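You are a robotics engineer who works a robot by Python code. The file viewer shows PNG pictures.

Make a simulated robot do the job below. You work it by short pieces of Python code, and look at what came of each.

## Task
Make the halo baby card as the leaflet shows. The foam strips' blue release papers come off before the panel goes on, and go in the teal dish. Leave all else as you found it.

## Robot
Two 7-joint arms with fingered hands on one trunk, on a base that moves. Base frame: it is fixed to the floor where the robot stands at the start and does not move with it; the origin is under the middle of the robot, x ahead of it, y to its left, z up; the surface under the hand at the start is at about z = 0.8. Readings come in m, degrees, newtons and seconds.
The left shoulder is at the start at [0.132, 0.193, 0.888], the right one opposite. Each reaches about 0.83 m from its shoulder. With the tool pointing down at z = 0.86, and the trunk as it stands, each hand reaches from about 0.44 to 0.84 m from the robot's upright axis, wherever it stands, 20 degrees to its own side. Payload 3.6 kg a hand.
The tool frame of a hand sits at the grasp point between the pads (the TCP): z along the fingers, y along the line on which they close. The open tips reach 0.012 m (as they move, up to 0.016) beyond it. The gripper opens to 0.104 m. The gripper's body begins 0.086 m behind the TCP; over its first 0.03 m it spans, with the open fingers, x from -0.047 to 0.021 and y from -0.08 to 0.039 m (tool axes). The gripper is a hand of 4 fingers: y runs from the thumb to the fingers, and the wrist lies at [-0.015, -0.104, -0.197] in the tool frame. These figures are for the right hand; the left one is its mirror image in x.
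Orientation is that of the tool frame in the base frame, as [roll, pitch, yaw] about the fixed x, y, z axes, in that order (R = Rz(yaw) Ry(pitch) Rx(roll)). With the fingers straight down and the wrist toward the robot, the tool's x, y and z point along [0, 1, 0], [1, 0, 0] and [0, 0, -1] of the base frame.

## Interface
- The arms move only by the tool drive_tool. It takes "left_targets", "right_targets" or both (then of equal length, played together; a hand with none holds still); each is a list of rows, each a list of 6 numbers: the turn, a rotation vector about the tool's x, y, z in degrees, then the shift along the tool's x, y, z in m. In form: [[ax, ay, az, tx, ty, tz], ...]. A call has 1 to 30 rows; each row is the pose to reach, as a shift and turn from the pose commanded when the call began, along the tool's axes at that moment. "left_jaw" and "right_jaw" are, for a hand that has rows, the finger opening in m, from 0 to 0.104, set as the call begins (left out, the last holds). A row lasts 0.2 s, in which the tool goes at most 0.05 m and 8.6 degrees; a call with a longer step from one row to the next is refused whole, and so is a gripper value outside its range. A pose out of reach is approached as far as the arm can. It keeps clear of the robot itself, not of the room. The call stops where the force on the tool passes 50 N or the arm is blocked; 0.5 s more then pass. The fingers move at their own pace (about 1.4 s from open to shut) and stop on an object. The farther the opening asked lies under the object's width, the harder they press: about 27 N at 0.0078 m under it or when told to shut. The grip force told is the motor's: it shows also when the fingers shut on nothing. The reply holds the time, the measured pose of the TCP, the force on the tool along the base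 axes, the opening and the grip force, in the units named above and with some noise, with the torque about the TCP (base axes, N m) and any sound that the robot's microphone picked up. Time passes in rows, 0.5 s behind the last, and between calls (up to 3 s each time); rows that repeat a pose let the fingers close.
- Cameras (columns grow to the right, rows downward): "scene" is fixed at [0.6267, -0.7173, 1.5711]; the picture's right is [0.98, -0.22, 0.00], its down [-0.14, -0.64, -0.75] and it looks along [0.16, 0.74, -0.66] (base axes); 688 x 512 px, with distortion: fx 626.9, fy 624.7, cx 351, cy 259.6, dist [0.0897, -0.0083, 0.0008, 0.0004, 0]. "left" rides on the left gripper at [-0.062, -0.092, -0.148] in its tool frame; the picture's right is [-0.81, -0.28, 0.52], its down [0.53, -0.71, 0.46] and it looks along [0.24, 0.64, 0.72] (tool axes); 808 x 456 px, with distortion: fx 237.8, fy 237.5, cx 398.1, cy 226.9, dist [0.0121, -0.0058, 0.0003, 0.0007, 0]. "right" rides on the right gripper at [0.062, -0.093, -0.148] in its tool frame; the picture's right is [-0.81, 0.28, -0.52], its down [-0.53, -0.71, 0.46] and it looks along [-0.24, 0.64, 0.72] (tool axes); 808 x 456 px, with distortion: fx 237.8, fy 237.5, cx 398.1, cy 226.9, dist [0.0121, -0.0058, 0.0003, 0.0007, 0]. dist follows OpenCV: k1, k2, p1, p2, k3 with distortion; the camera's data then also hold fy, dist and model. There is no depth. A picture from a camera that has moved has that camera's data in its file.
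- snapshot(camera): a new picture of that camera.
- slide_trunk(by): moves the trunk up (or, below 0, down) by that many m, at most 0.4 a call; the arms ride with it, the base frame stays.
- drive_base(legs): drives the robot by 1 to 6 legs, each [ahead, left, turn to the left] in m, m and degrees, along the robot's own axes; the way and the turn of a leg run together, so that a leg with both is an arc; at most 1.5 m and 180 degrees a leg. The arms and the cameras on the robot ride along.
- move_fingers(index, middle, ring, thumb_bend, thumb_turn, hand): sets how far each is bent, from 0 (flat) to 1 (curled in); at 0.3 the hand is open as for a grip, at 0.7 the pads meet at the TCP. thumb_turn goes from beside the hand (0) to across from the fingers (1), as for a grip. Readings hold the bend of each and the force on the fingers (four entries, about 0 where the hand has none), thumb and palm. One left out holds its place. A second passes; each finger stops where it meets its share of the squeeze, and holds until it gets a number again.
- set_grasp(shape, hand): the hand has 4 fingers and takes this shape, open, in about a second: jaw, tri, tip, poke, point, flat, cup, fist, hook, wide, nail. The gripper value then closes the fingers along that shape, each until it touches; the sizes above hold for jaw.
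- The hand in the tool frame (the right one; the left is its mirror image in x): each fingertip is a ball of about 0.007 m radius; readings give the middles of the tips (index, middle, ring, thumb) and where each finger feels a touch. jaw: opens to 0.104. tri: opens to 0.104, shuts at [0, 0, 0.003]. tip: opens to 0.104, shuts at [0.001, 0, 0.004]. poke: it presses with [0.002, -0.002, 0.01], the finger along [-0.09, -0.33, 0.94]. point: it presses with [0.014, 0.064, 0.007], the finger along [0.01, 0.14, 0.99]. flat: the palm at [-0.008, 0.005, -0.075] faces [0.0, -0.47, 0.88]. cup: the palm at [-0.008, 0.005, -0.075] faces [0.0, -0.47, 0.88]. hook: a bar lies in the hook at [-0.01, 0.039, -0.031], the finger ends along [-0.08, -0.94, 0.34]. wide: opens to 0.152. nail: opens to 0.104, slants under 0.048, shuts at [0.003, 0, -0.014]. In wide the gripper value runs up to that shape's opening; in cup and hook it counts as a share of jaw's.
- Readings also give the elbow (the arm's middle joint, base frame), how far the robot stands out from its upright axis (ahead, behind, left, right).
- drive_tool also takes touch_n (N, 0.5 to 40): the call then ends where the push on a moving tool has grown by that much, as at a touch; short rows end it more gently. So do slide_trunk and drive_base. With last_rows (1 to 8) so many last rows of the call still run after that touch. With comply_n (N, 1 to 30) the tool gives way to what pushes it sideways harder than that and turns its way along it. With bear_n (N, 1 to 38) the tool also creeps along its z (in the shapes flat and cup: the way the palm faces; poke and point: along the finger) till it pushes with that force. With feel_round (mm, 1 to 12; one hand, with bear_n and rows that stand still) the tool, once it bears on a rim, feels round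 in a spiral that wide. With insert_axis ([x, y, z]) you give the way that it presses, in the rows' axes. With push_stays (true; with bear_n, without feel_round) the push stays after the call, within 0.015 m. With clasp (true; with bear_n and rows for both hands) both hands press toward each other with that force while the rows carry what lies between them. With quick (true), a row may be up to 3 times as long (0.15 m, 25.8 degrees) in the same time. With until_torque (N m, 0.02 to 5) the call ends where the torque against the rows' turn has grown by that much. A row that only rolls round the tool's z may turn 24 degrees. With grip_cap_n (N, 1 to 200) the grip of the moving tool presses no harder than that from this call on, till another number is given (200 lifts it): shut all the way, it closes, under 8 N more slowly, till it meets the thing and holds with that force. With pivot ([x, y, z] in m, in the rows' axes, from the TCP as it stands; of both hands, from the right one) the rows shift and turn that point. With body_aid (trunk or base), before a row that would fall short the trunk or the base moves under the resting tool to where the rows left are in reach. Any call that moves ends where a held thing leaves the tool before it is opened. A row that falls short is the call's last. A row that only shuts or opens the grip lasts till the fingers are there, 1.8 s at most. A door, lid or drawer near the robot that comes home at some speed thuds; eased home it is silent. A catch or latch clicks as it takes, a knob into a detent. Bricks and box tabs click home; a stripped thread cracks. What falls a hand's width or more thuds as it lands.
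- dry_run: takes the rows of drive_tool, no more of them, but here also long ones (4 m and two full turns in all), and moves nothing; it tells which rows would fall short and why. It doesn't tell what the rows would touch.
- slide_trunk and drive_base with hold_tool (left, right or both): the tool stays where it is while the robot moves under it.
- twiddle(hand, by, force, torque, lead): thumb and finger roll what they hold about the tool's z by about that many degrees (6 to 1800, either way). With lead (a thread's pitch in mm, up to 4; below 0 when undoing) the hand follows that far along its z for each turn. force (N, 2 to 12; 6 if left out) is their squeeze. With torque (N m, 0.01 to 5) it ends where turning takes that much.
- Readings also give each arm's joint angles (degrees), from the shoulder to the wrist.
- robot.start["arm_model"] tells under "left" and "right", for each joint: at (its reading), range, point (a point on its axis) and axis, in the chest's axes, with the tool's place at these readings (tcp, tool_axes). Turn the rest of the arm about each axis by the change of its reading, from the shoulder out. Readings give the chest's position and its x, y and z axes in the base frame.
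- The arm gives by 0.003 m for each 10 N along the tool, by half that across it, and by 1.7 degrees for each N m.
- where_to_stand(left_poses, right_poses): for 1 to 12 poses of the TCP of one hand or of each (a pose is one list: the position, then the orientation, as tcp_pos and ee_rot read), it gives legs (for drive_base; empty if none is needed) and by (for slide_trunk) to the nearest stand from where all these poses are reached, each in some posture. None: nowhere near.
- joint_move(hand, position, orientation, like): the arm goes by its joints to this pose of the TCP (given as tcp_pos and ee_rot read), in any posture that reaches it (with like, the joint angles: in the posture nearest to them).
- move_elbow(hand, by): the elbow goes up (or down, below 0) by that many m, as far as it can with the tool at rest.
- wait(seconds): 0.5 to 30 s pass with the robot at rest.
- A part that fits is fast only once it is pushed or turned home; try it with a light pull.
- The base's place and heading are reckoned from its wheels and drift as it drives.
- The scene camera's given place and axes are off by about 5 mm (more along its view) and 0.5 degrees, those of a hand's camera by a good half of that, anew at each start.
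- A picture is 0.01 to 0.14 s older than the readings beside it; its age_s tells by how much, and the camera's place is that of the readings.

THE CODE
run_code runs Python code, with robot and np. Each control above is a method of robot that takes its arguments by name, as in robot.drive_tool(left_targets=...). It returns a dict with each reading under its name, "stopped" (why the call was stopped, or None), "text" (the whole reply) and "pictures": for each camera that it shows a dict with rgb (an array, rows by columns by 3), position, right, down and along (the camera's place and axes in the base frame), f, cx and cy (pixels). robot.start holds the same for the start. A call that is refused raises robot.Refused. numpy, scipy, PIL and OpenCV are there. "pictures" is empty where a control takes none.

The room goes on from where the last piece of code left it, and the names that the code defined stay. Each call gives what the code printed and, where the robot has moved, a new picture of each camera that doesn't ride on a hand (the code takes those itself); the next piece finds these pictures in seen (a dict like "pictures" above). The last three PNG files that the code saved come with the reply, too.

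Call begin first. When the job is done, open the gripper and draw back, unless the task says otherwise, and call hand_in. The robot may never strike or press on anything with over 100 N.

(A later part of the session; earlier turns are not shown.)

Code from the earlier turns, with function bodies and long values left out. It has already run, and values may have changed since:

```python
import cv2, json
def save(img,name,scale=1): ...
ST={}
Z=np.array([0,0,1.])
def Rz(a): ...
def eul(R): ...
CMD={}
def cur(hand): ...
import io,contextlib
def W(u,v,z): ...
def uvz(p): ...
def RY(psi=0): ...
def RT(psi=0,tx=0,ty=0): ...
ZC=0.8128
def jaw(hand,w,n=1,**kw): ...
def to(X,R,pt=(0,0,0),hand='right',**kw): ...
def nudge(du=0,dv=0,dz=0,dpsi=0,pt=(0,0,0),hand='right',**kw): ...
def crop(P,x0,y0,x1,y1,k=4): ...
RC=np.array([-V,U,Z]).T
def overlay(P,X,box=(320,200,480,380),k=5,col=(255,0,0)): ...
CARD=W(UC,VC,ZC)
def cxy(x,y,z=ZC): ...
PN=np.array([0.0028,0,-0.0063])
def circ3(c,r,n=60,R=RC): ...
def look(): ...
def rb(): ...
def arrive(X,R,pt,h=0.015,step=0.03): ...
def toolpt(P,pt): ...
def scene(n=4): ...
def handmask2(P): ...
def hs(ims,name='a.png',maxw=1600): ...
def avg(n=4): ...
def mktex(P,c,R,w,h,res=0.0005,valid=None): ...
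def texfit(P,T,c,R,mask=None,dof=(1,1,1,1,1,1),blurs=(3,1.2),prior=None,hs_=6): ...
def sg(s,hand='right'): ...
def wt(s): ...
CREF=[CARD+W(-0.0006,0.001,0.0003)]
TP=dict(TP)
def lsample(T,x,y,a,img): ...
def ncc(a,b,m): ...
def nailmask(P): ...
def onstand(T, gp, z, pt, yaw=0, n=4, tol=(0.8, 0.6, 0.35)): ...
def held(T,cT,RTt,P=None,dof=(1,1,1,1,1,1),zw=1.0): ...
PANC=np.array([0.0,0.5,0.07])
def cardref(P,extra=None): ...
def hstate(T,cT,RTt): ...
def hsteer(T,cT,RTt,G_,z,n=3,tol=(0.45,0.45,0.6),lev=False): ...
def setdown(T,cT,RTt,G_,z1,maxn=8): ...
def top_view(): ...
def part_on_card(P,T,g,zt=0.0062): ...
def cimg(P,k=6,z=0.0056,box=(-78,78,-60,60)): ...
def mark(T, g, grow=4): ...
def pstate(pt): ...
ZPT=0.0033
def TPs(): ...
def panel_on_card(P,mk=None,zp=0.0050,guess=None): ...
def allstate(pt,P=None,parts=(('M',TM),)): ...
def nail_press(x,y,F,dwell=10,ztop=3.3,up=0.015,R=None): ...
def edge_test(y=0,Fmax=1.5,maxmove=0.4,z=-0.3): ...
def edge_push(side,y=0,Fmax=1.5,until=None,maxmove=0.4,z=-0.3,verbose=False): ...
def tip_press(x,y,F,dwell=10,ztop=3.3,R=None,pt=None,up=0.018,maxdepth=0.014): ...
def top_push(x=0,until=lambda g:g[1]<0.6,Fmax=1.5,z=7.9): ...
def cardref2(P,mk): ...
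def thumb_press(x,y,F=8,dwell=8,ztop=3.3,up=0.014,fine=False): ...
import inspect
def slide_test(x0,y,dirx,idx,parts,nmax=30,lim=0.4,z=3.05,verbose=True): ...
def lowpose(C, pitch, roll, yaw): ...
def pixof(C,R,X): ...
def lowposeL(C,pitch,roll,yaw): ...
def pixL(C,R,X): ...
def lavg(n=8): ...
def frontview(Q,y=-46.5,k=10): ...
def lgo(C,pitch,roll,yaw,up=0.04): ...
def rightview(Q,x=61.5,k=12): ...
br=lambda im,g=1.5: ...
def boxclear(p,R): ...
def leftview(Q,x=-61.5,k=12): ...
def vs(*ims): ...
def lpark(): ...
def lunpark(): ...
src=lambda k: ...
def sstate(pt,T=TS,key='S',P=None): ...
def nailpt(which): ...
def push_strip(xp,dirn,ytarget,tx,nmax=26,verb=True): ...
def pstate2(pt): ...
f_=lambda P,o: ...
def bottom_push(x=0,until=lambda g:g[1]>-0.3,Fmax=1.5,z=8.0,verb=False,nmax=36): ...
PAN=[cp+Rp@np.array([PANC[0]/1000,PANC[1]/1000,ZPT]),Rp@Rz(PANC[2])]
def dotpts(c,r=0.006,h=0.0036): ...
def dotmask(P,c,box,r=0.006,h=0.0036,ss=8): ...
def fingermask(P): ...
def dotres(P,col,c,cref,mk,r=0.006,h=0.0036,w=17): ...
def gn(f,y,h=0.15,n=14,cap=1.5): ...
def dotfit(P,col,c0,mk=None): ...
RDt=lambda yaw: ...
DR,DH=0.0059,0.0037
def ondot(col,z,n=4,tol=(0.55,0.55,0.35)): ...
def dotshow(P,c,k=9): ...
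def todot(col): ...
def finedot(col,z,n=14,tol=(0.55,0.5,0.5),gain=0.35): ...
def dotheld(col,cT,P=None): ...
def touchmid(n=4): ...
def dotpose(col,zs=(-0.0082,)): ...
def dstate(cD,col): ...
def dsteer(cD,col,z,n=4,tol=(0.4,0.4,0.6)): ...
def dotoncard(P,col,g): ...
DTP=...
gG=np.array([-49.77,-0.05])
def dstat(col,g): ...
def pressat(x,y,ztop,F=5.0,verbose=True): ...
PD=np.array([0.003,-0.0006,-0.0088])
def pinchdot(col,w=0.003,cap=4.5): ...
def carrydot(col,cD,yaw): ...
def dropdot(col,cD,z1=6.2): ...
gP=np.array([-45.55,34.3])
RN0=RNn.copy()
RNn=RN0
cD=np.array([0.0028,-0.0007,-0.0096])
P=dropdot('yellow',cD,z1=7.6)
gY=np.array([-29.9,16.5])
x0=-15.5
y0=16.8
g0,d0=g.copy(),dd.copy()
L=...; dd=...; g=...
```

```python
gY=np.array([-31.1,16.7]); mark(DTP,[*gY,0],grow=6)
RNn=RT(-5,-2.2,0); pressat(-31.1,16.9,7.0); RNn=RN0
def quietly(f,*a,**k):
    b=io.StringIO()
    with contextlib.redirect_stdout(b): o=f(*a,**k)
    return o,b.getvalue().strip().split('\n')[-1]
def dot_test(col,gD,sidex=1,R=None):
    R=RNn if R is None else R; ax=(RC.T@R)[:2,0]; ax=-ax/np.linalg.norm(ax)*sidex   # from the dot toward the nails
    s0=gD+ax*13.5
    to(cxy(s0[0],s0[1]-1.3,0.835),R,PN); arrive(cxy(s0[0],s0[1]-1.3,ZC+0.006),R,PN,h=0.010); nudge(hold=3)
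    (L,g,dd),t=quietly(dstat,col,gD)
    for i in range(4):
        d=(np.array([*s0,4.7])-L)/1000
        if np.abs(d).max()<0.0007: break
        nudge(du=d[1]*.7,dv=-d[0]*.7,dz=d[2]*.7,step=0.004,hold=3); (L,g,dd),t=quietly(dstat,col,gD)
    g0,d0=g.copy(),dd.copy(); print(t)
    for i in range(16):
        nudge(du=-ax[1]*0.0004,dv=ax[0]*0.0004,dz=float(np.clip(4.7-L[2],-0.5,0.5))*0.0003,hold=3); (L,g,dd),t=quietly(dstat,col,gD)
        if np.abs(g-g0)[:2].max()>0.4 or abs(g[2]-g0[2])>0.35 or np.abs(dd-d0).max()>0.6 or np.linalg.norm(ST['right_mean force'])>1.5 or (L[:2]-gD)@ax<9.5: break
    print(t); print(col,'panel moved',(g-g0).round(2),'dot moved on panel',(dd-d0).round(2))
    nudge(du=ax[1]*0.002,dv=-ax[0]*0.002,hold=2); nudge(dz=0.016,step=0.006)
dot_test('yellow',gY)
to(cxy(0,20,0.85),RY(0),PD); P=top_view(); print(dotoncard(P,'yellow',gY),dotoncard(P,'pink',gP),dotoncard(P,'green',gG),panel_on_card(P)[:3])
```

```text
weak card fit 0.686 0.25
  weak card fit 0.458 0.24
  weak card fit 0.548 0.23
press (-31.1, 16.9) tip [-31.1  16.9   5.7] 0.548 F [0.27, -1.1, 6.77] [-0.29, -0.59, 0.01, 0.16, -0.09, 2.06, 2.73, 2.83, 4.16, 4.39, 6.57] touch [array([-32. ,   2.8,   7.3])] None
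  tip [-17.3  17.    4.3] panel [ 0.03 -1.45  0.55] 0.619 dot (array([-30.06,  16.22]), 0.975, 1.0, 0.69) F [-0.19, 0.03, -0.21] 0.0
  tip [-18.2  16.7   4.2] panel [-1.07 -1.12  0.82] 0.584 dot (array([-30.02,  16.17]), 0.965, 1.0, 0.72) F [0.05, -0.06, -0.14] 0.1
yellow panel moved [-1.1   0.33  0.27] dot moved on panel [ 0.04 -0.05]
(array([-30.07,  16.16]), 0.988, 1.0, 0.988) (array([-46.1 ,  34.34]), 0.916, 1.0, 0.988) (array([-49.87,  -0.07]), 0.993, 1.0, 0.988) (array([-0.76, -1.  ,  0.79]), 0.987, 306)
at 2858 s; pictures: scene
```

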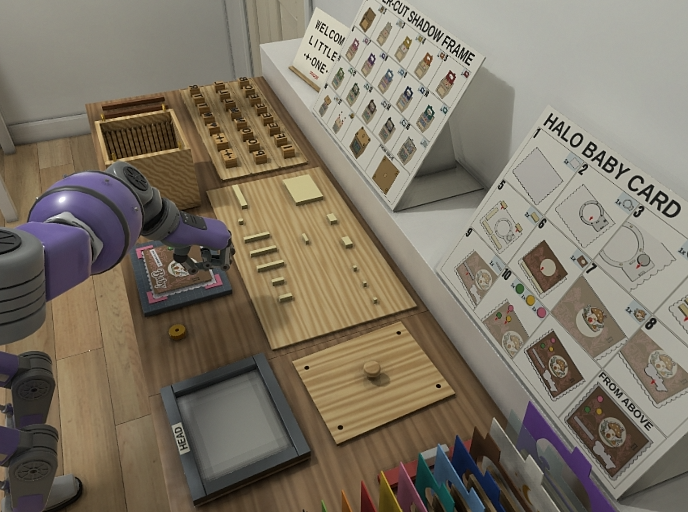

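```python
gY=np.array([-30.05,16.2]); mark(DTP,[*gY,0],grow=6)
def dot_test2(col,gD,R):
    ax=(RC.T@R)[:2,0]; ax=ax/np.linalg.norm(ax); s0=gD+ax*14.0
    def st():
        P=look(); o=panel_on_card(P); cp,Rp,s=cardref(P); return Rp.T@(toolpt(P,PN)-cp)*1000,o[0],o[1],s
    to(cxy(s0[0],s0[1]-1.3,0.835),R,PN); arrive(cxy(s0[0],s0[1]-1.3,ZC+0.0065),R,PN,h=0.010); nudge(hold=3)
    (L,g,s1,s2),t=quietly(st)
    for i in range(4):
        d=(np.array([*s0,4.9])-L)/1000
        if np.abs(d).max()<0.0007 or np.abs(d).max()>0.005: break
        nudge(du=d[1]*.7,dv=-d[0]*.7,dz=d[2]*.7,step=0.004,hold=3); (L,g,s1,s2),t=quietly(st)
    g0=g.copy(); print(L.round(1),g,s1,s2)
    for i in range(12):
        nudge(du=-ax[1]*0.0004,dv=ax[0]*0.0004,hold=3); (L,g,s1,s2),t=quietly(st); print('  ',L.round(1),g,s1,s2,ST['right_mean force'])
        if np.abs(g-g0)[:2].max()>0.45 or np.linalg.norm(ST['right_mean force'])>1.5 or (L[:2]-gD)@ax<9.8: break
    nudge(du=ax[1]*0.002,dv=-ax[0]*0.002,hold=2); nudge(dz=0.018,step=0.006)
    to(cxy(-10,20,0.845),RY(0),PD); P=top_view(); print(dotoncard(P,col,gD),panel_on_card(P)[:3])
dot_test2('pink',np.array([-45.6,34.3]),RT(-15,-2.2,0))
```

```text
[-57.6  38.   10.9] [-1.03 -0.98  0.82] 0.884 0.887
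   [-57.5  38.   10.9] [-1.05 -0.98  0.84] 0.884 0.886 [0.38, 0.05, 0.24]
   [-56.5  37.7  10.9] [-1.09 -0.99  0.87] 0.886 0.887 [-0.1, -0.12, -0.42]
   [-56.6  37.7  10.9] [-1.12 -1.02  0.86] 0.882 0.884 [0.3, -0.22, 0.33]
   [-55.5  37.3  10.8] [-1.06 -1.02  0.88] 0.883 0.888 [0.43, -0.2, -0.17]
   [-55.5  37.3  10.8] [-1.08 -1.02  0.89] 0.883 0.891 [-0.17, 0.01, -0.05]
   [-54.8  37.6  10.5] [-1.01 -0.98  0.85] 0.885 0.889 [-0.16, -0.26, -0.06]
(array([-46.12,  34.4 ]), 0.913, 1.0, 0.987) (array([-0.78, -1.02,  0.8 ]), 0.986, 306)
at 2871 s; pictures: scene
```

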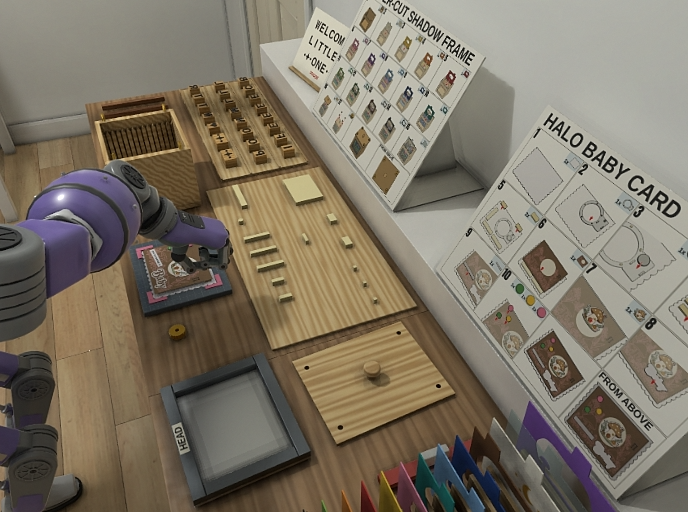

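```python
exec(inspect.getsource(dot_test2).replace('>0.005: break','>0.009: break'))
dot_test2('pink',np.array([-45.6,34.3]),RT(-15,-2.2,0))
```

```text
[-59.1  37.7   5. ] [-1.16 -1.    0.86] 0.878 0.88
   [-59.1  37.7   5.1] [-1.09 -0.98  0.85] 0.877 0.879 [0.11, 0.23, 0.18]
   [-58.4  37.3   5.3] [-1.12 -0.97  0.86] 0.887 0.89 [-0.12, -0.06, 0.0]
   [-58.3  37.3   5.3] [-1.1  -0.97  0.87] 0.888 0.888 [0.0, 0.2, -0.23]
   [-57.3  37.    5. ] [-1.11 -0.97  0.87] 0.889 0.89 [-0.04, -0.03, -0.11]
   [-57.3  37.    5. ] [-1.1  -0.98  0.87] 0.887 0.888 [0.14, 0.33, -0.44]
   [-57.3  37.    5. ] [-1.1  -0.97  0.87] 0.891 0.895 [0.08, -0.28, -0.03]
   [-57.3  37.    5. ] [-1.12 -0.98  0.86] 0.889 0.889 [0.36, 0.07, 0.09]
   [-56.4  36.6   5. ] [-1.09 -0.98  0.88] 0.892 0.889 [0.38, -0.12, -0.1]
   [-56.7  35.7   4.9] [-0.98 -1.02  0.83] 0.889 0.889 [0.1, -0.18, -0.26]
   [-55.5  36.2   5.2] [-1.02 -1.02  0.86] 0.886 0.888 [0.06, 0.08, -0.09]
   [-55.6  36.1   5.2] [-1.08 -1.04  0.87] 0.889 0.89 [0.03, 0.14, -0.17]
   [-54.5  35.8   5.1] [-1.06 -1.08  0.83] 0.884 0.885 [-0.06, -0.2, 0.07]
(array([-46.07,  34.37]), 0.911, 1.0, 0.988) (array([-0.83, -1.03,  0.79]), 0.987, 305)
at 2893 s; pictures: scene
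```

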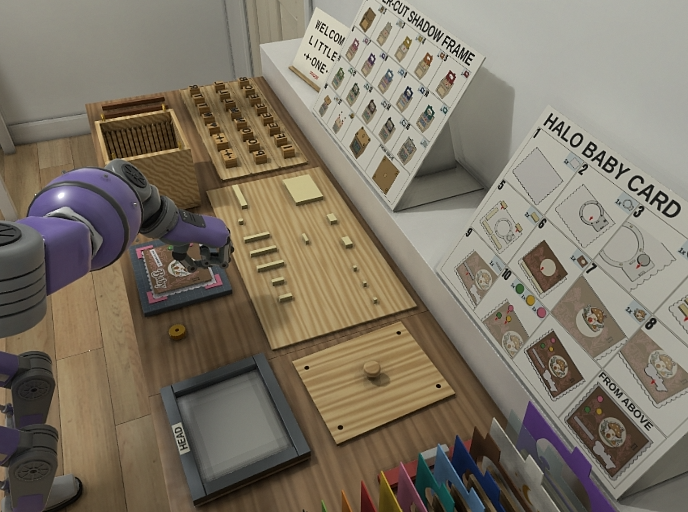

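```python
def dot_test2(col,gD,R,r0=11.8,rmin=6.8):
    ax=(RC.T@R)[:2,0]; ax=ax/np.linalg.norm(ax); s0=gD+ax*r0
    def st():
        P=look(); o=panel_on_card(P); cp,Rp,s=cardref(P); return Rp.T@(toolpt(P,PN)-cp)*1000,o[0],o[1],s
    to(cxy(s0[0]-1.5,s0[1]-1.3,0.835),R,PN); arrive(cxy(s0[0]-1.5,s0[1]-1.3,ZC+0.0065),R,PN,h=0.010); nudge(hold=3)
    (L,g,s1,s2),t=quietly(st)
    for i in range(4):
        d=(np.array([*s0,4.7])-L)/1000
        if np.abs(d).max()<0.0007 or np.abs(d).max()>0.009: break
        nudge(du=d[1]*.7,dv=-d[0]*.7,dz=d[2]*.7,step=0.004,hold=3); (L,g,s1,s2),t=quietly(st)
    g0=g.copy(); print(L.round(1),g,s1,s2)
    for i in range(16):
        nudge(du=-ax[1]*0.0004,dv=ax[0]*0.0004,hold=3); (L,g,s1,s2),t=quietly(st); print('  ',L.round(1),g,s1,s2,ST['right_mean force'])
        if np.abs(g-g0)[:2].max()>0.4 or abs(g[2]-g0[2])>0.35 or np.linalg.norm(ST['right_mean force'])>1.5 or (L[:2]-gD)@ax<rmin: break
    nudge(du=ax[1]*0.002,dv=-ax[0]*0.002,hold=2); nudge(dz=0.018,step=0.006)
    to(cxy(-10,20,0.845),RY(0),PD); P=top_view(); print(dotoncard(P,col,gD),panel_on_card(P)[:3])
dot_test2('pink',np.array([-45.6,34.3]),RT(-15,-2.2,0))
```

```text
[-56.7  37.6   4.7] [-1.09 -0.97  0.86] 0.89 0.895
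   [-56.2  36.2   3.7] [-1.02 -1.01  0.82] 0.895 0.897 [0.02, -0.11, 0.11]
   [-55.6  36.4   3.8] [-0.51 -0.98  0.54] 0.89 0.892 [-0.02, -0.21, 0.14]
(array([-46.1 ,  34.34]), 0.906, 1.0, 0.988) (array([-0.29, -1.  ,  0.48]), 0.986, 307)
at 2906 s; pictures: scene
```

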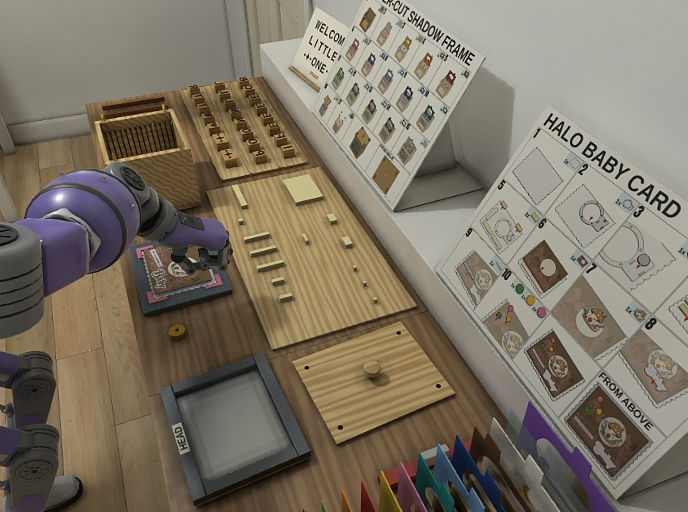

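```python
dot_test2('green',np.array([-49.4,0.1]),RT(8,-2.2,0),r0=12.3)
```

```text
[-61.8  -1.9   4.6] [-0.53 -1.16  0.58] 0.93 0.926
   [-61.4  -1.    4.4] [-0.48 -1.14  0.57] 0.933 0.934 [-0.22, -0.01, 0.02]
   [-61.3  -0.9   4.4] [-0.54 -1.22  0.56] 0.932 0.932 [0.25, -0.21, -0.17]
   [-61.8  -1.9   4.5] [-0.54 -1.19  0.59] 0.931 0.927 [-0.15, -0.07, -0.04]
   [-61.8  -1.9   4.5] [-0.53 -1.19  0.59] 0.929 0.927 [-0.11, 0.09, 0.12]
   [-60.3  -1.3   4.3] [-0.44 -1.17  0.51] 0.93 0.932 [0.25, -0.19, -0.01]
   [-60.2  -1.3   4.2] [-0.44 -1.17  0.54] 0.928 0.929 [0.15, 0.27, 0.08]
   [-60.3  -1.3   4.3] [-0.44 -1.17  0.52] 0.929 0.93 [0.06, 0.04, -0.09]
   [-59.2  -0.9   4.7] [-0.3  -1.07  0.52] 0.927 0.929 [0.23, 0.03, 0.02]
   [-59.2  -0.9   4.6] [-0.27 -1.06  0.5 ] 0.926 0.928 [-0.12, -0.1, 0.15]
   [-59.1  -0.9   4.6] [-0.3  -1.08  0.52] 0.927 0.927 [-0.02, -0.11, 0.26]
   [-59.2  -0.9   4.7] [ 1.03 -0.73  0.3 ] 0.932 0.933 [0.07, -0.18, 0.15]
(array([-49.83,  -0.05]), 0.993, 1.0, 0.989) (array([ 1.18, -0.55,  0.21]), 0.986, 306)
at 2928 s; pictures: scene
```

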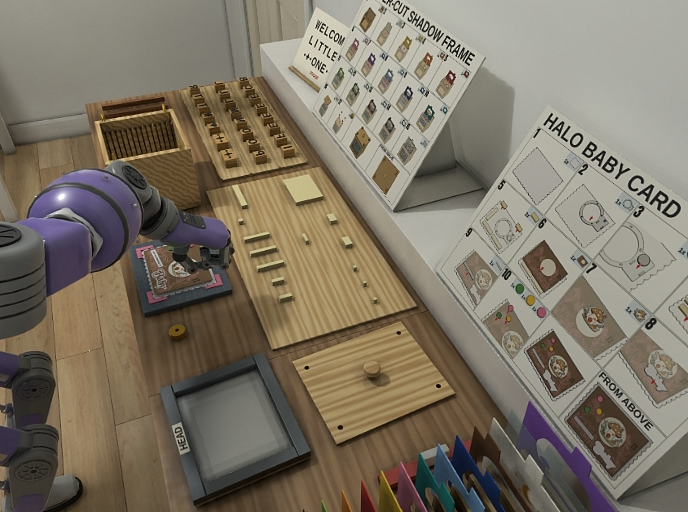

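```python
edge_push(1,0,until=lambda g:g[0]<0.75)
P=top_view(); o=panel_on_card(P); print(o[:3])
if o[0][1]<-0.2:
    to(W(0.565,0.02,0.875),RY(0)); sg('tip'); CMD.clear(); wt(1.0); jaw('right',0.05,4,grip_cap_n=12); rb()
    bottom_push(-6 if o[0][2]>0.2 else 0,until=lambda g:g[1]>-0.45)
    P=top_view(); o=panel_on_card(P,handmask2(P)); print(o[:3])
```

```text
edge 1 tip [70.9 -0.1 -0.1] panel [ 0.01 -0.69  0.52] moved [-1.14  0.03  0.21] force -0.17 0.1
(array([ 0.11, -0.59,  0.42]), 0.988, 307)
bottom push: tip [ -5.4 -58.    7.1] panel [-0.16 -0.89  0.43] moved [ 0.02 -0.06 -0.03] force 2.7 [-0.62, 0.14, 0.79]
(array([ 0.11, -0.6 ,  0.43]), 0.986, 307)
at 2960 s; pictures: scene
```

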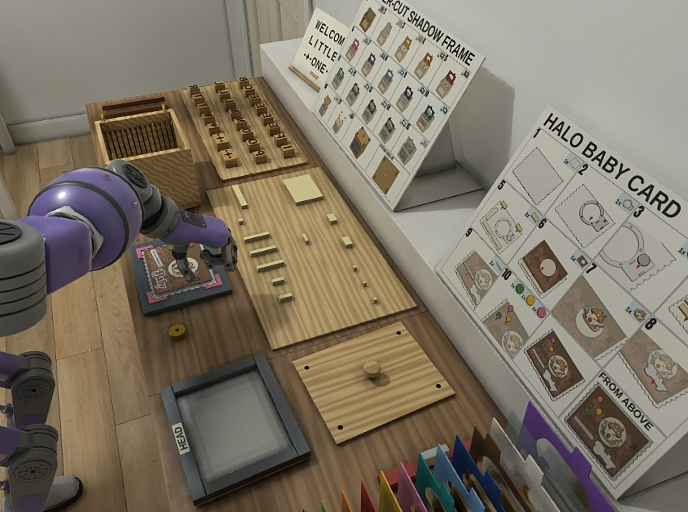

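```python
bottom_push(-10,until=lambda g:g[1]>-0.5,z=8.8,verb=True)
P=top_view(); o=panel_on_card(P,handmask2(P)); print(o[:3])
```

```text
tip [ -8.1 -58.6  15.4] panel [-0.14 -0.94  0.36] 0.971 141 card [-0.8  1.3  0.3] 0.1 [-0.05, -0.11, 0.27]
tip [ -9.6 -58.2   9.8] panel [-0.2  -0.86  0.45] 0.968 132 card [-1.1  1.9  0.4] 0.1 [0.1, -0.28, 0.11]
tip [ -9.5 -58.2  10. ] panel [-0.14 -0.9   0.4 ] 0.97 131 card [-1.   1.9  0.3] 0.1 [0.26, -0.06, -0.09]
tip [ -9.8 -59.    8.8] panel [-0.18 -0.92  0.43] 0.968 136 card [-1.   1.9  0.1] 0.0 [-0.13, -0.09, -0.25]
tip [ -9.9 -59.1   8.9] panel [-0.17 -0.95  0.43] 0.968 138 card [-1.  2.  0.] 0.0 [0.15, -0.32, -0.34]
tip [-10.8 -58.7   8.9] panel [-0.16 -0.9   0.4 ] 0.966 134 card [-1.1  1.7  0.6] 0.1 [0.15, 0.13, -0.12]
tip [-10.5 -57.8   9.2] panel [-0.13 -0.83  0.45] 0.965 127 card [-2.6  1.7  0.4] 0.1 [-0.16, -0.14, 0.11]
tip [-10.4 -57.9   9.1] panel [-0.11 -0.86  0.45] 0.964 126 card [-2.6  1.6  0.4] 0.1 [-0.31, 0.19, -0.09]
tip [-10.5 -57.9   9.1] panel [-0.15 -0.88  0.46] 0.964 127 card [-2.5  1.7  0.4] 0.1 [-0.14, -0.05, 0.3]
tip [-10.4 -57.9   9.1] panel [-0.11 -0.84  0.46] 0.964 126 card [-2.5  1.7  0.4] 0.1 [-0.12, 0.09, -0.12]
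tip [-10.  -56.7   7.7] panel [-0.2 -0.9  0.4] 0.966 132 card [-0.8  1.1  1.1] 0.1 [-0.02, 0.42, -0.07]
tip [-10.  -56.7   7.7] panel [-0.19 -0.92  0.39] 0.967 129 card [-0.8  1.1  1.1] 0.0 [0.07, -0.03, 0.0]
tip [-10.1 -56.8   8.9] panel [-0.18 -0.88  0.37] 0.968 134 card [-0.9  1.4  0.6] 0.1 [-0.17, 0.02, 0.1]
tip [ -9.6 -55.8   7.8] panel [-0.16 -0.85  0.42] 0.967 133 card [-1.2  1.5  0.7] 0.1 [-0.06, -0.15, 0.13]
tip [-10.5 -55.5   9. ] panel [-0.11 -0.86  0.39] 0.965 133 card [-0.7  1.7  0.7] 0.1 [0.14, 0.18, -0.21]
tip [-10.5 -55.6   8.9] panel [-0.14 -0.87  0.46] 0.965 133 card [-0.7  1.7  0.7] 0.1 [0.0, 0.18, -0.03]
tip [-10.1 -54.8   9.2] panel [-0.1  -0.84  0.51] 0.967 122 card [-1.1  1.1  0.7] 0.1 [0.01, 0.02, -0.07]
tip [-10.1 -54.9   9.2] panel [-0.12 -0.79  0.55] 0.966 121 card [-1.1  1.1  0.6] 0.1 [-0.07, -0.16, 0.25]
tip [-10.7 -53.3   9. ] panel [-0.26  0.12  0.15] 0.967 139 card [-1.1  2.2  0.5] 0.1 [0.05, 0.01, 0.4]
bottom push: tip [-10.7 -53.3   9. ] panel [-0.26  0.12  0.15] moved [-0.08  1.04 -0.28] force 0.1 [0.05, 0.01, 0.4]
(array([0.04, 0.32, 0.1 ]), 0.985, 302)
at 2982 s; pictures: scene
```

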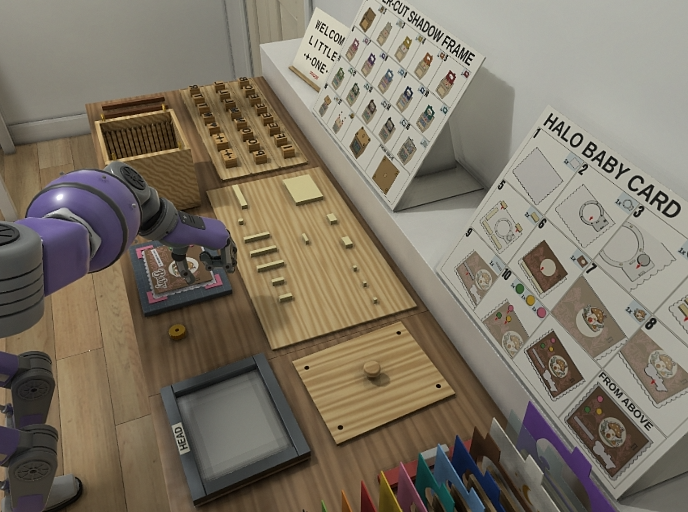

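```python
to(W(0.565,0.02,0.875),RY(0)); sg('nail'); CMD.clear(); wt(1.5); jaw('right',0.001,9,grip_cap_n=4); rb()
for x,y,zt in ((49,41,3.2),(-31,-41,3.2),(31,-37,3.8),(-31,-30,3.8),(-4,-16,3.2)):
    _,t=quietly(pressat,x,y,zt,F=8.0); print(t[:110])
to(cxy(0,20,0.85),RY(0),PD); P=top_view(); o=panel_on_card(P); print(o[:3])
```

```text
press (49, 41) tip [48.7 41.1  2.2] 0.965 F [0.03, 0.14, 7.68] [0.12, -0.21, -0.15, 0.08, 0.85, 1.9, 2.31, 4.2
press (-31, -41) tip [-31.7 -39.6   2. ] 0.924 F [-0.18, -1.18, 9.03] [-0.33, -0.12, 0.21, -0.19, -0.01, 1.36,
press (31, -37) tip [ 30.5 -36.5   2.9] 0.985 F [-0.51, -1.54, 9.44] [0.19, -0.39, -0.29, 0.14, 0.61, 1.04, 2.
press (-31, -30) tip [-30.9 -30.2   2.6] 0.95 F [-0.6, -1.89, 9.15] [-0.02, -0.04, 0.05, -0.26, 1.97, 2.98, 4.
press (-4, -16) tip [ -3.9 -15.4   2.1] 0.965 F [0.01, -1.16, 9.38] [0.09, -0.16, 0.01, 0.19, 1.3, 2.51, 2.84,
(array([ 0.08, -0.18,  0.51]), 0.986, 307)
at 3092 s; pictures: scene
```

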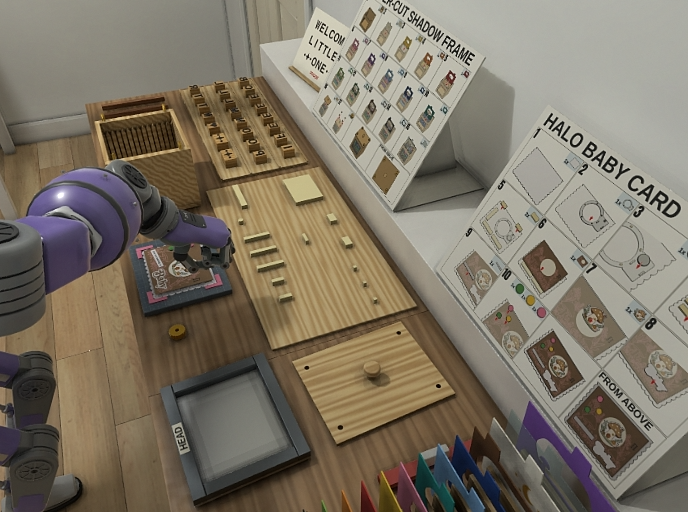

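```python
jaw('right',0.018,6); rb(); t=np.array(ST['right_fingertips']); print(t)
PCR=t[0]+np.array([0,-0.0054,0.0052]); RHK=RT(0,4,0)
def hstat(pt=None):
    pt=PCR if pt is None else pt
    P=look(); o=panel_on_card(P); cp,Rp,s=cardref(P); L=Rp.T@(toolpt(P,pt)-cp)*1000
    print('  crease',L.round(1),'panel',o[0],o[1],s,'F',ST['right_mean force'],ST['right_finger forces']); return L,o[0],P
s0=np.array([-3,55.0,1.9])
to(cxy(s0[0],s0[1],0.838),RHK,PCR); arrive(cxy(s0[0],s0[1],ZC+0.004),RHK,PCR,h=0.010); nudge(hold=3)
L,g,P=hstat()
for i in range(7):
    d=(s0-L)/1000
    if np.abs(d).max()<0.0006 or max(ST['right_finger forces'])>0.8 or ST['right_mean force'][2]>0.9: break
    k=0.7 if np.abs(d).max()>0.002 else 0.5; nudge(du=d[1]*k,dv=-d[0]*k,dz=d[2]*k,step=0.003,hold=3); L,g,P=hstat()
Q=scene(4); hs([crop(P,330,200,470,340,5),crop(Q,150,200,260,310,7)])
```

```text
[[ 0.0034  0.0156 -0.0135]
 [-0.0092 -0.0042 -0.0468]
 [-0.0253 -0.0067 -0.055 ]
 [ 0.0029 -0.0168 -0.0144]]
  weak card fit 0.717 0.39
  crease [-3.2 54.5  9.6] panel [ 0.03 -0.26  0.31] 0.742 0.717 F [0.1, -0.31, -0.04] [0.0, 0.1, 0.0, 0.0, 0.0, 0.0]
  weak card fit 0.731 0.39
  crease [-3.1 54.6  3.2] panel [ 0.04 -0.25  0.27] 0.745 0.731 F [0.23, 0.26, -0.12] [0.0, 0.0, 0.0, 0.1, 0.0, 0.0]
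  weak card fit 0.741 0.39
  crease [-3.  54.7  2.5] panel [ 0.05 -0.24  0.3 ] 0.752 0.741 F [-0.26, -0.31, 1.1] [0.0, 0.1, 0.0, 0.1, 0.6, 0.1]
at 3099 s; pictures: scene, a.png
```

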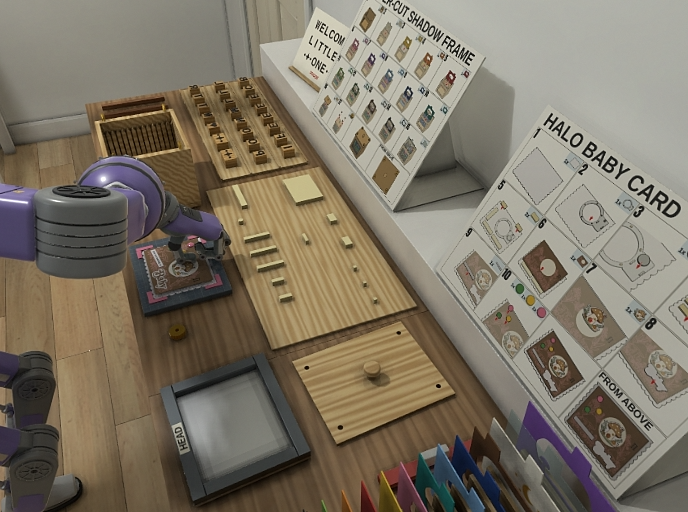

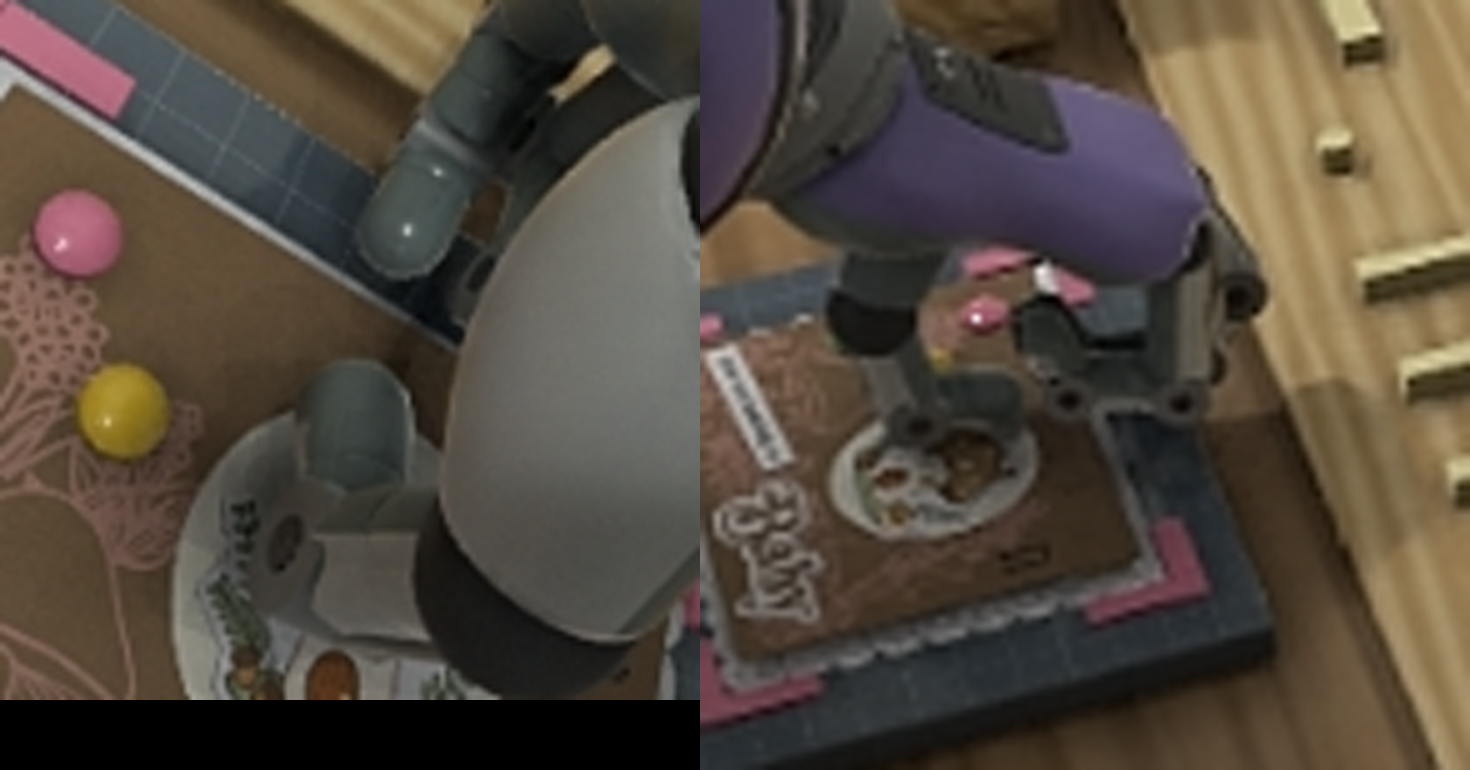

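```python
RHK=RT(0,8,0); p,R=cur('right'); to(p+R@PCR+Z*0.0015,RHK,PCR,astep=1.5,hold=3); L,g,P=hstat()
s0=np.array([-3,54.0,1.8])
for i in range(7):
    d=(s0-L)/1000
    if np.abs(d).max()<0.0006 or max(ST['right_finger forces'])>0.8 or ST['right_mean force'][2]>0.9: break
    nudge(du=d[1]*0.5,dv=-d[0]*0.5,dz=d[2]*0.5,step=0.003,hold=3); L,g,P=hstat()
g0=g.copy(); print('--- in')
if max(ST['right_finger forces'])<0.8:
  for i in range(20):
    nudge(du=-0.0004,dz=float(np.clip(1.8-L[2],-0.5,0.5))*0.0003,hold=3); L,g,P=hstat()
    if g[1]-g0[1]<-0.35 or L[1]<48.0 or max(ST['right_finger forces'])>1.5 or np.linalg.norm(ST['right_mean force'])>2: break
hs([crop(P,350,210,440,300,8)])
```

```text
weak card fit 0.73 0.39
  crease [-3.7 54.6  3.9] panel [ 0.25 -0.45  0.19] 0.745 0.73 F [0.18, -0.3, 0.23] [0.0, 0.0, 0.1, 0.0, 0.0, 0.1]
  weak card fit 0.74 0.39
  crease [-3.6 54.6  2.7] panel [ 0.26 -0.48  0.18] 0.753 0.74 F [0.09, 0.06, 0.19] [0.0, 0.1, 0.0, 0.0, 0.0, 0.1]
  weak card fit 0.746 0.39
  crease [-2.8 54.2  2.9] panel [ 0.25 -0.46  0.2 ] 0.744 0.746 F [-0.17, -0.23, 0.05] [0.0, 0.0, 0.0, 0.1, 0.0, 0.1]
  weak card fit 0.744 0.39
  crease [-2.6 54.2  1.8] panel [ 0.22 -0.46  0.22] 0.753 0.744 F [-0.26, -0.14, 0.7] [0.0, 0.1, 0.1, 0.1, 0.0, 0.0]
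--- in
  crease [-2.7 54.1  1.8] panel [ 0.22 -0.45  0.24] 0.753 0.75 F [-0.16, 0.1, -0.55] [0.0, 0.0, 0.0, 0.0, 0.0, 0.1]
  crease [-2.5 53.3  2. ] panel [ 0.28 -0.45  0.27] 0.762 0.761 F [-0.24, -0.08, 0.36] [0.0, 0.1, 0.1, 0.0, 0.1, 0.1]
  crease [-2.6 53.3  2. ] panel [ 0.28 -0.45  0.27] 0.762 0.762 F [-0.02, -0.1, -0.07] [0.0, 0.0, 0.0, 0.1, 0.0, 0.0]
  weak card fit 0.714 0.39
  crease [-2.1 52.   2. ] panel [ 0.28 -0.51  0.15] 0.742 0.714 F [0.34, 0.0, -0.07] [0.0, 0.0, 0.0, 0.0, 0.1, 0.0]
  weak card fit 0.716 0.38
  crease [-2.1 52.   2.1] panel [ 0.26 -0.5   0.16] 0.745 0.716 F [0.1, 0.13, -0.12] [0.1, 0.1, 0.0, 0.0, 0.0, 0.0]
  weak card fit 0.718 0.38
  crease [-2.1 52.   2.1] panel [ 0.28 -0.51  0.15] 0.751 0.718 F [0.21, -0.03, 0.48] [0.1, 0.0, 0.1, 0.0, 0.1, 0.1]
  weak card fit 0.717 0.38
  crease [-2.1 52.   2.1] panel [ 0.29 -0.51  0.14] 0.749 0.717 F [-0.05, 0.07, 0.16] [0.0, 0.1, 0.0, 0.1, 0.0, 0.1]
  weak card fit 0.715 0.38
  crease [-2.7 51.1  2.1] panel [ 0.31 -0.5   0.12] 0.721 0.715 F [-0.45, -0.16, -0.1] [0.1, 0.0, 0.1, 0.0, 0.1, 0.0]
  weak card fit 0.721 0.38
  crease [-2.7 51.1  2.1] panel [ 0.3  -0.5   0.14] 0.722 0.721 F [0.05, 0.09, 0.73] [0.0, 0.0, 0.0, 0.1, 0.0, 0.1]
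  weak card fit 0.749 0.38
  crease [-2.9 50.3  1.9] panel [ 0.73 -0.83  0.12] 0.723 0.749 F [0.25, 0.15, 1.02] [0.1, 0.0, 0.0, 0.0, 1.8, 0.0]
at 3112 s; pictures: scene, a.png
```

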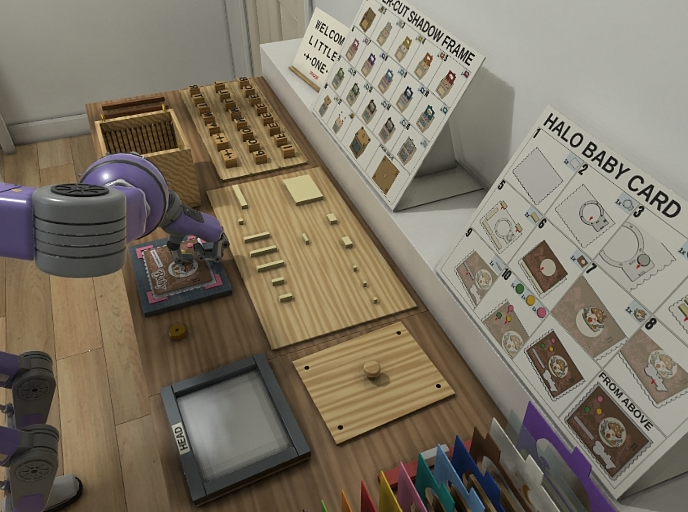

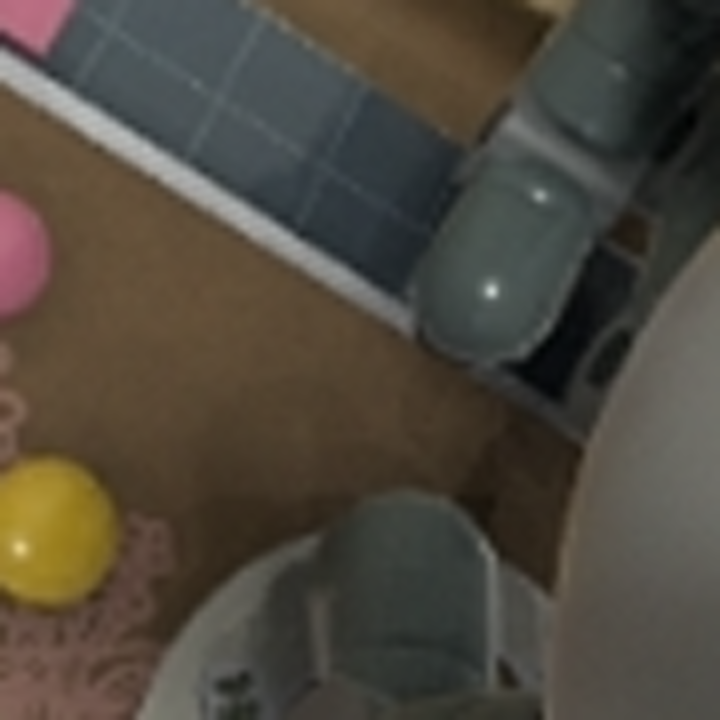

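```python
RHK=RT(0,11.5,0); p,R=cur('right'); to(p+R@PCR,RHK,PCR,astep=1.2,hold=3); (L,g,P),t=quietly(hstat); print(t); g0=g.copy()
for i in range(8):
    if g[1]-g0[1]<-0.35 or L[1]<48.6 or max(ST['right_finger forces'])>1.5 or np.linalg.norm(ST['right_mean force'])>2: break
    nudge(du=-0.0004,dz=float(np.clip(1.9-L[2],-0.5,0.5))*0.0003,hold=3); (L,g,P),t=quietly(hstat); print(t)
T_=TPs()
def ptilt(P=None):
    P=P or look(); c,R,sc,fr=texfit(P,T_,PAN[0],PAN[1],nailmask(P),blurs=(4,2,1.2))
    if sc>0.6: PAN[0],PAN[1]=c,R
    Lc=R.T@(toolpt(P,PCR)-c)*1000; print('  panel',(RC.T@(c-CARD)*1000).round(1),eul(RC.T@R).round(1),sc,'crease on panel',Lc.round(1),ST['right_mean force'],max(ST['right_finger forces'])); return c,R,Lc,P
PAN=[CREF[0]+RC@np.array([g[0]/1000,g[1]/1000,0.005]),RC@Rz(g[2])]; o=ptilt()
for i in range(4):
    nudge(dz=0.001,du=-0.0001,hold=3); o=ptilt()
hs([crop(o[3],330,200,470,340,6)])
```

```text
crease [-3.1 50.9  1.6] panel [ 0.85 -1.01  0.05] 0.718 0.729 F [0.09, -0.27, 0.6] [0.2, 0.0, 0.0, 0.0, 0.0, 0.0]
  crease [-3.1 51.   2. ] panel [ 0.86 -0.99  0.08] 0.718 0.739 F [0.07, -0.19, 0.62] [1.4, 0.1, 0.0, 0.0, 0.0, 0.0]
  crease [-3.3 50.6  2.1] panel [ 0.84 -1.01  0.04] 0.71 0.737 F [-0.09, 0.22, 0.43] [0.0, 0.0, 0.0, 0.0, 0.1, 0.0]
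crease [-3.3 50.2  2. ] panel [ 0.86 -1.42 -0.15] 0.715 0.758 F [-0.07, 0.15, -0.22] [0.0, 0.0, 0.0, 0.1, 0.0, 0.0]
  panel [ 1.3 -1.6  5.1] [-0.3 -0.3 -0.3] 0.668 crease on panel [-2.5 49.9 -2.3] [-0.07, 0.15, -0.22] 0.1
  panel [ 0.8 -1.4  4.2] [-0.8 -0.3 -0.2] 0.673 crease on panel [-2.9 49.9 -0.6] [0.26, -0.11, 0.29] 0.1
  panel [ 0.8 -1.3  4.3] [-0.9 -0.2 -0.2] 0.677 crease on panel [-2.7 49.9 -0.6] [0.65, 0.02, 0.41] 0.1
  panel [ 0.3 -2.1  5.2] [-1.8  0.2 -0.4] 0.691 crease on panel [-2.7 49.9  2.4] [0.18, 0.27, -0.1] 0.1
  panel [-0.1 -1.3  4. ] [-2.7  0.1 -0.4] 0.686 crease on panel [-3.1 48.9  4. ] [-0.15, -0.03, 0.24] 0.1
at 3120 s; pictures: scene, a.png
```

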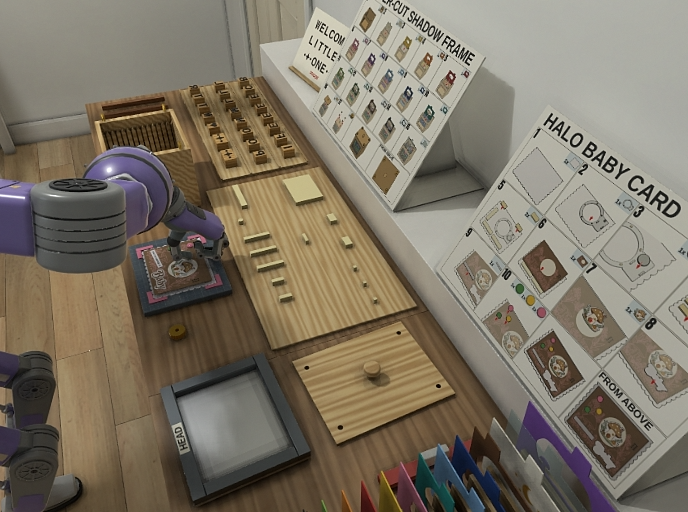

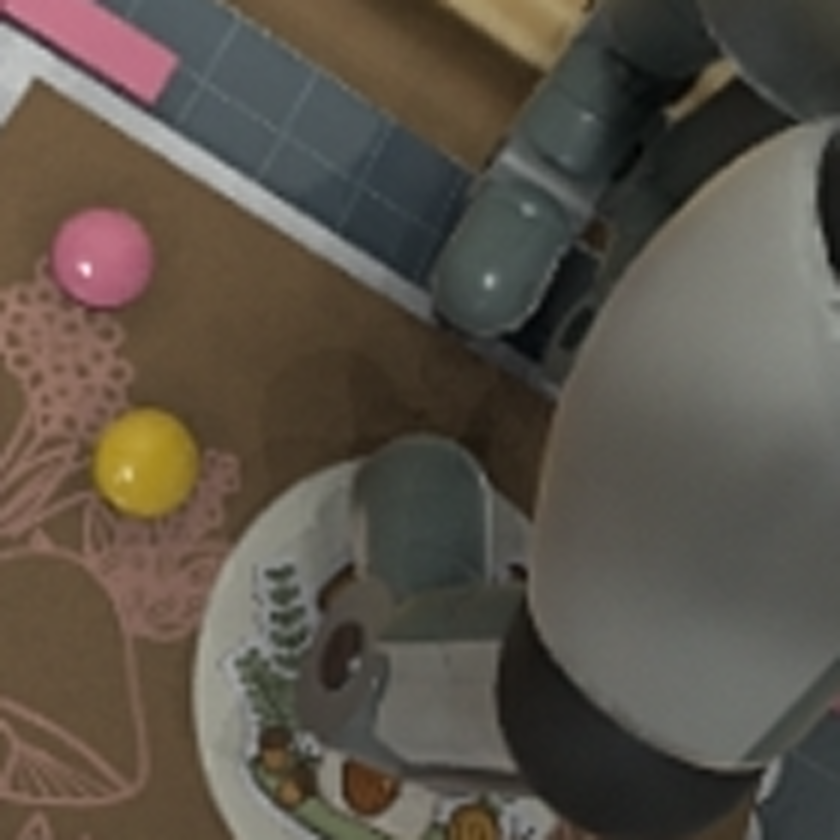

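```python
nudge(du=0.003,hold=1); nudge(dz=0.02,step=0.007); to(cxy(20,30,0.85),RY(0),PD)
P=top_view(); P=avg(6); o=panel_on_card(P); print(o[:3]); print(TP['w'],TP['h'],TP['res'],TP['t'].shape)
cp,Rp,s=cardref(P); TPOLD=TP
TN=mktex(P,cp+Rp@np.array([PANC[0]/1000,PANC[1]/1000,ZPT]),Rp@Rz(PANC[2]),TP['w'],TP['h'],TP['res']); print(TN.keys(),TN['valid'].mean())
TP=dict(TN); 
for gd in (gG+[0.3,0],gP,gY): mark(DTP,[*gd,0],grow=5)
print(panel_on_card(P)[:3],cardref(P)[2])
im=np.exp(TP['t']); im=(im/im.max()*255).astype(np.uint8); im[~TP['valid']]//=3; save(cv2.resize(np.dstack([im]*3),None,fx=4,fy=4),'a.png')
```

```text
(array([ 0.9 , -1.38,  0.22]), 0.988, 303)
0.123 0.096 0.0005 (192, 246)
dict_keys(['t', 'w', 'h', 'res', 'valid']) 1.0
(array([ 0.91, -1.41,  0.23]), 0.999, 303) 1.0
at 3125 s; pictures: scene, a.png
```

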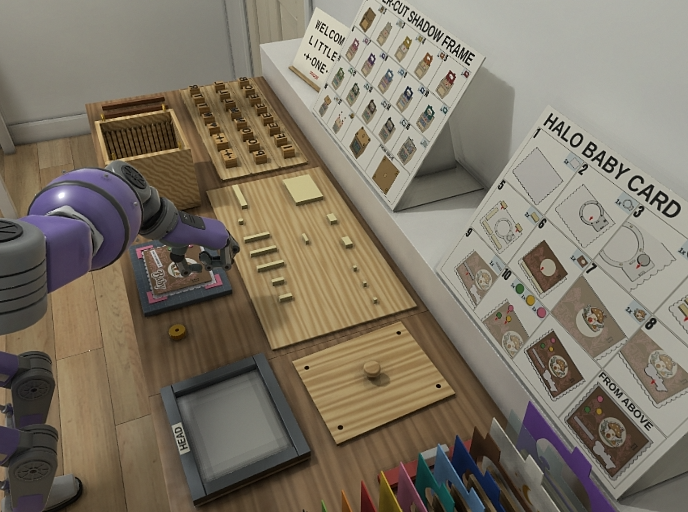

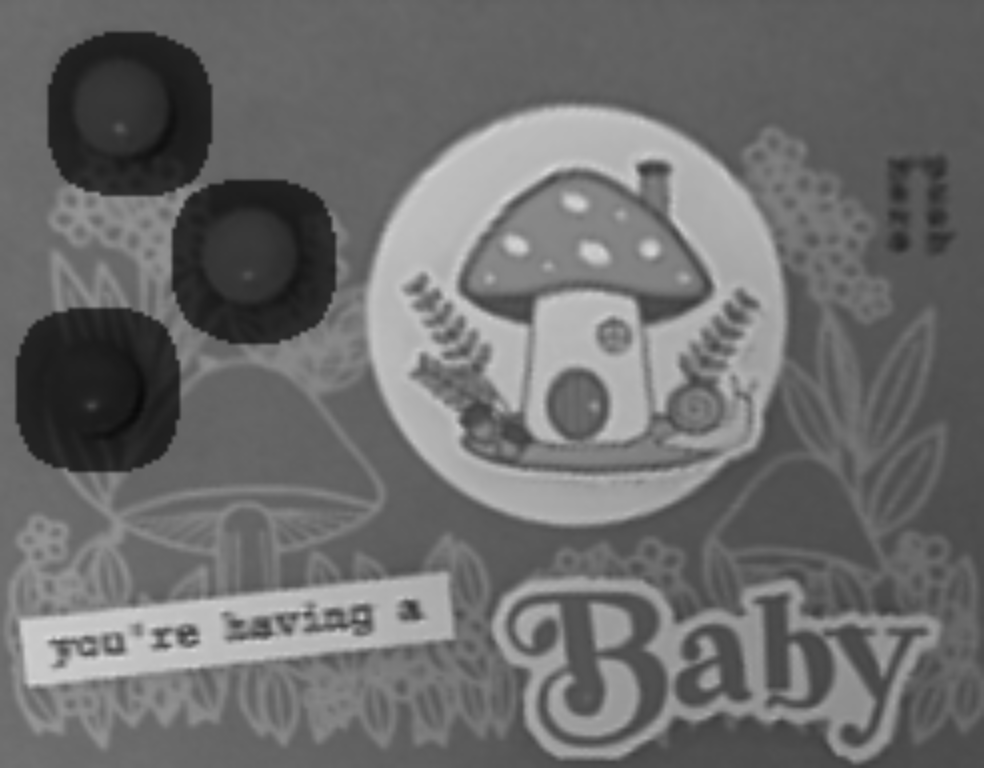

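```python
jaw('right',0.042,8,grip_cap_n=3.5); wt(0.5); rb(); t=np.array(ST['right_fingertips']); print(t)
PCI=t[0]+np.array([0,-0.0054,0.0050]); PCT=t[3]+np.array([0,0.0048,0.0056]); PCM=(PCI+PCT)/2
lev=-np.degrees(np.arctan2(PCI[2]-PCT[2],PCI[1]-PCT[1])); print('level tilt',lev,'gap',PCI[1]-PCT[1],'x',PCI[0],PCT[0])
RHK=RT(0,lev+3.2,0)
def gstat():
    P=look(); cp,Rp,s=cardref(P); f=lambda pt:(Rp.T@(toolpt(P,pt)-cp)*1000)
    print('  index',f(PCI).round(1),'thumb',f(PCT).round(1),s,(uvz(cp-CARD)*1000).round(1),'F',ST['right_mean force'],ST['right_finger forces']); return f(PCT),f(PCI),P
s0=np.array([-30.0,6.6,6.5])
to(cxy(s0[0]+0.9,s0[1]-1.9,0.838),RHK,PCT); rb(); to(cxy(s0[0]+0.9,s0[1]-1.9,ZC+0.014),RHK,PCT,step=0.006,hold=3)
L,Li,P=gstat()
for tz in (11.0,6.5,6.5,6.5):
    d=(np.array([*s0[:2],tz])-L)/1000
    if np.abs(d).max()<0.0006 or max(ST['right_finger forces'])>0.8 or ST['right_mean force'][2]>0.9: break
    k=0.9 if np.abs(d).max()>0.002 else 0.5; nudge(du=d[1]*k,dv=-d[0]*k,dz=d[2]*k,step=0.003,hold=3); L,Li,P=gstat()
hs([crop(P,320,190,480,350,6)])
```

```text
[[ 0.0009  0.0284 -0.0134]
 [-0.0092 -0.0042 -0.0468]
 [-0.0253 -0.0067 -0.055 ]
 [ 0.0005 -0.0285 -0.0151]]
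level tilt -1.3493298810874113 gap 0.046700000000000005 x 0.0009 0.0005
  index [-30.3  53.    9.6] thumb [-29.7   6.3  12.3] 0.8 [-1.4 -1.5  0.3] F [0.1, -0.02, 0.05] [0.0, 0.1, 0.0, 0.0, 0.0, 0.0]
  index [-30.2  53.    9.9] thumb [-29.7   6.4  12.5] 0.8 [-1.4 -1.5  0.3] F [0.01, 0.14, 0.11] [0.0, 0.0, 0.0, 0.0, 0.0, 0.0]
  index [-30.9  52.4   3.7] thumb [-30.4   5.8   6.4] 0.823 [-1.4 -1.6  0.6] F [-0.09, 0.09, -0.09] [0.0, 0.1, 0.0, 0.0, 0.1, 0.0]
  index [-30.8  52.4   3.8] thumb [-30.4   5.8   6.5] 0.826 [-1.5 -1.6  0.6] F [-0.13, -0.29, -0.09] [0.1, 0.0, 0.0, 0.0, 0.0, 0.1]
  index [-30.4  53.4   4. ] thumb [-29.9   6.7   6.6] 0.807 [-0.6 -1.3  0.5] F [0.14, -0.25, 0.08] [0.0, 0.1, 0.0, 0.1, 0.0, 0.1]
at 3134 s; pictures: scene, a.png
```

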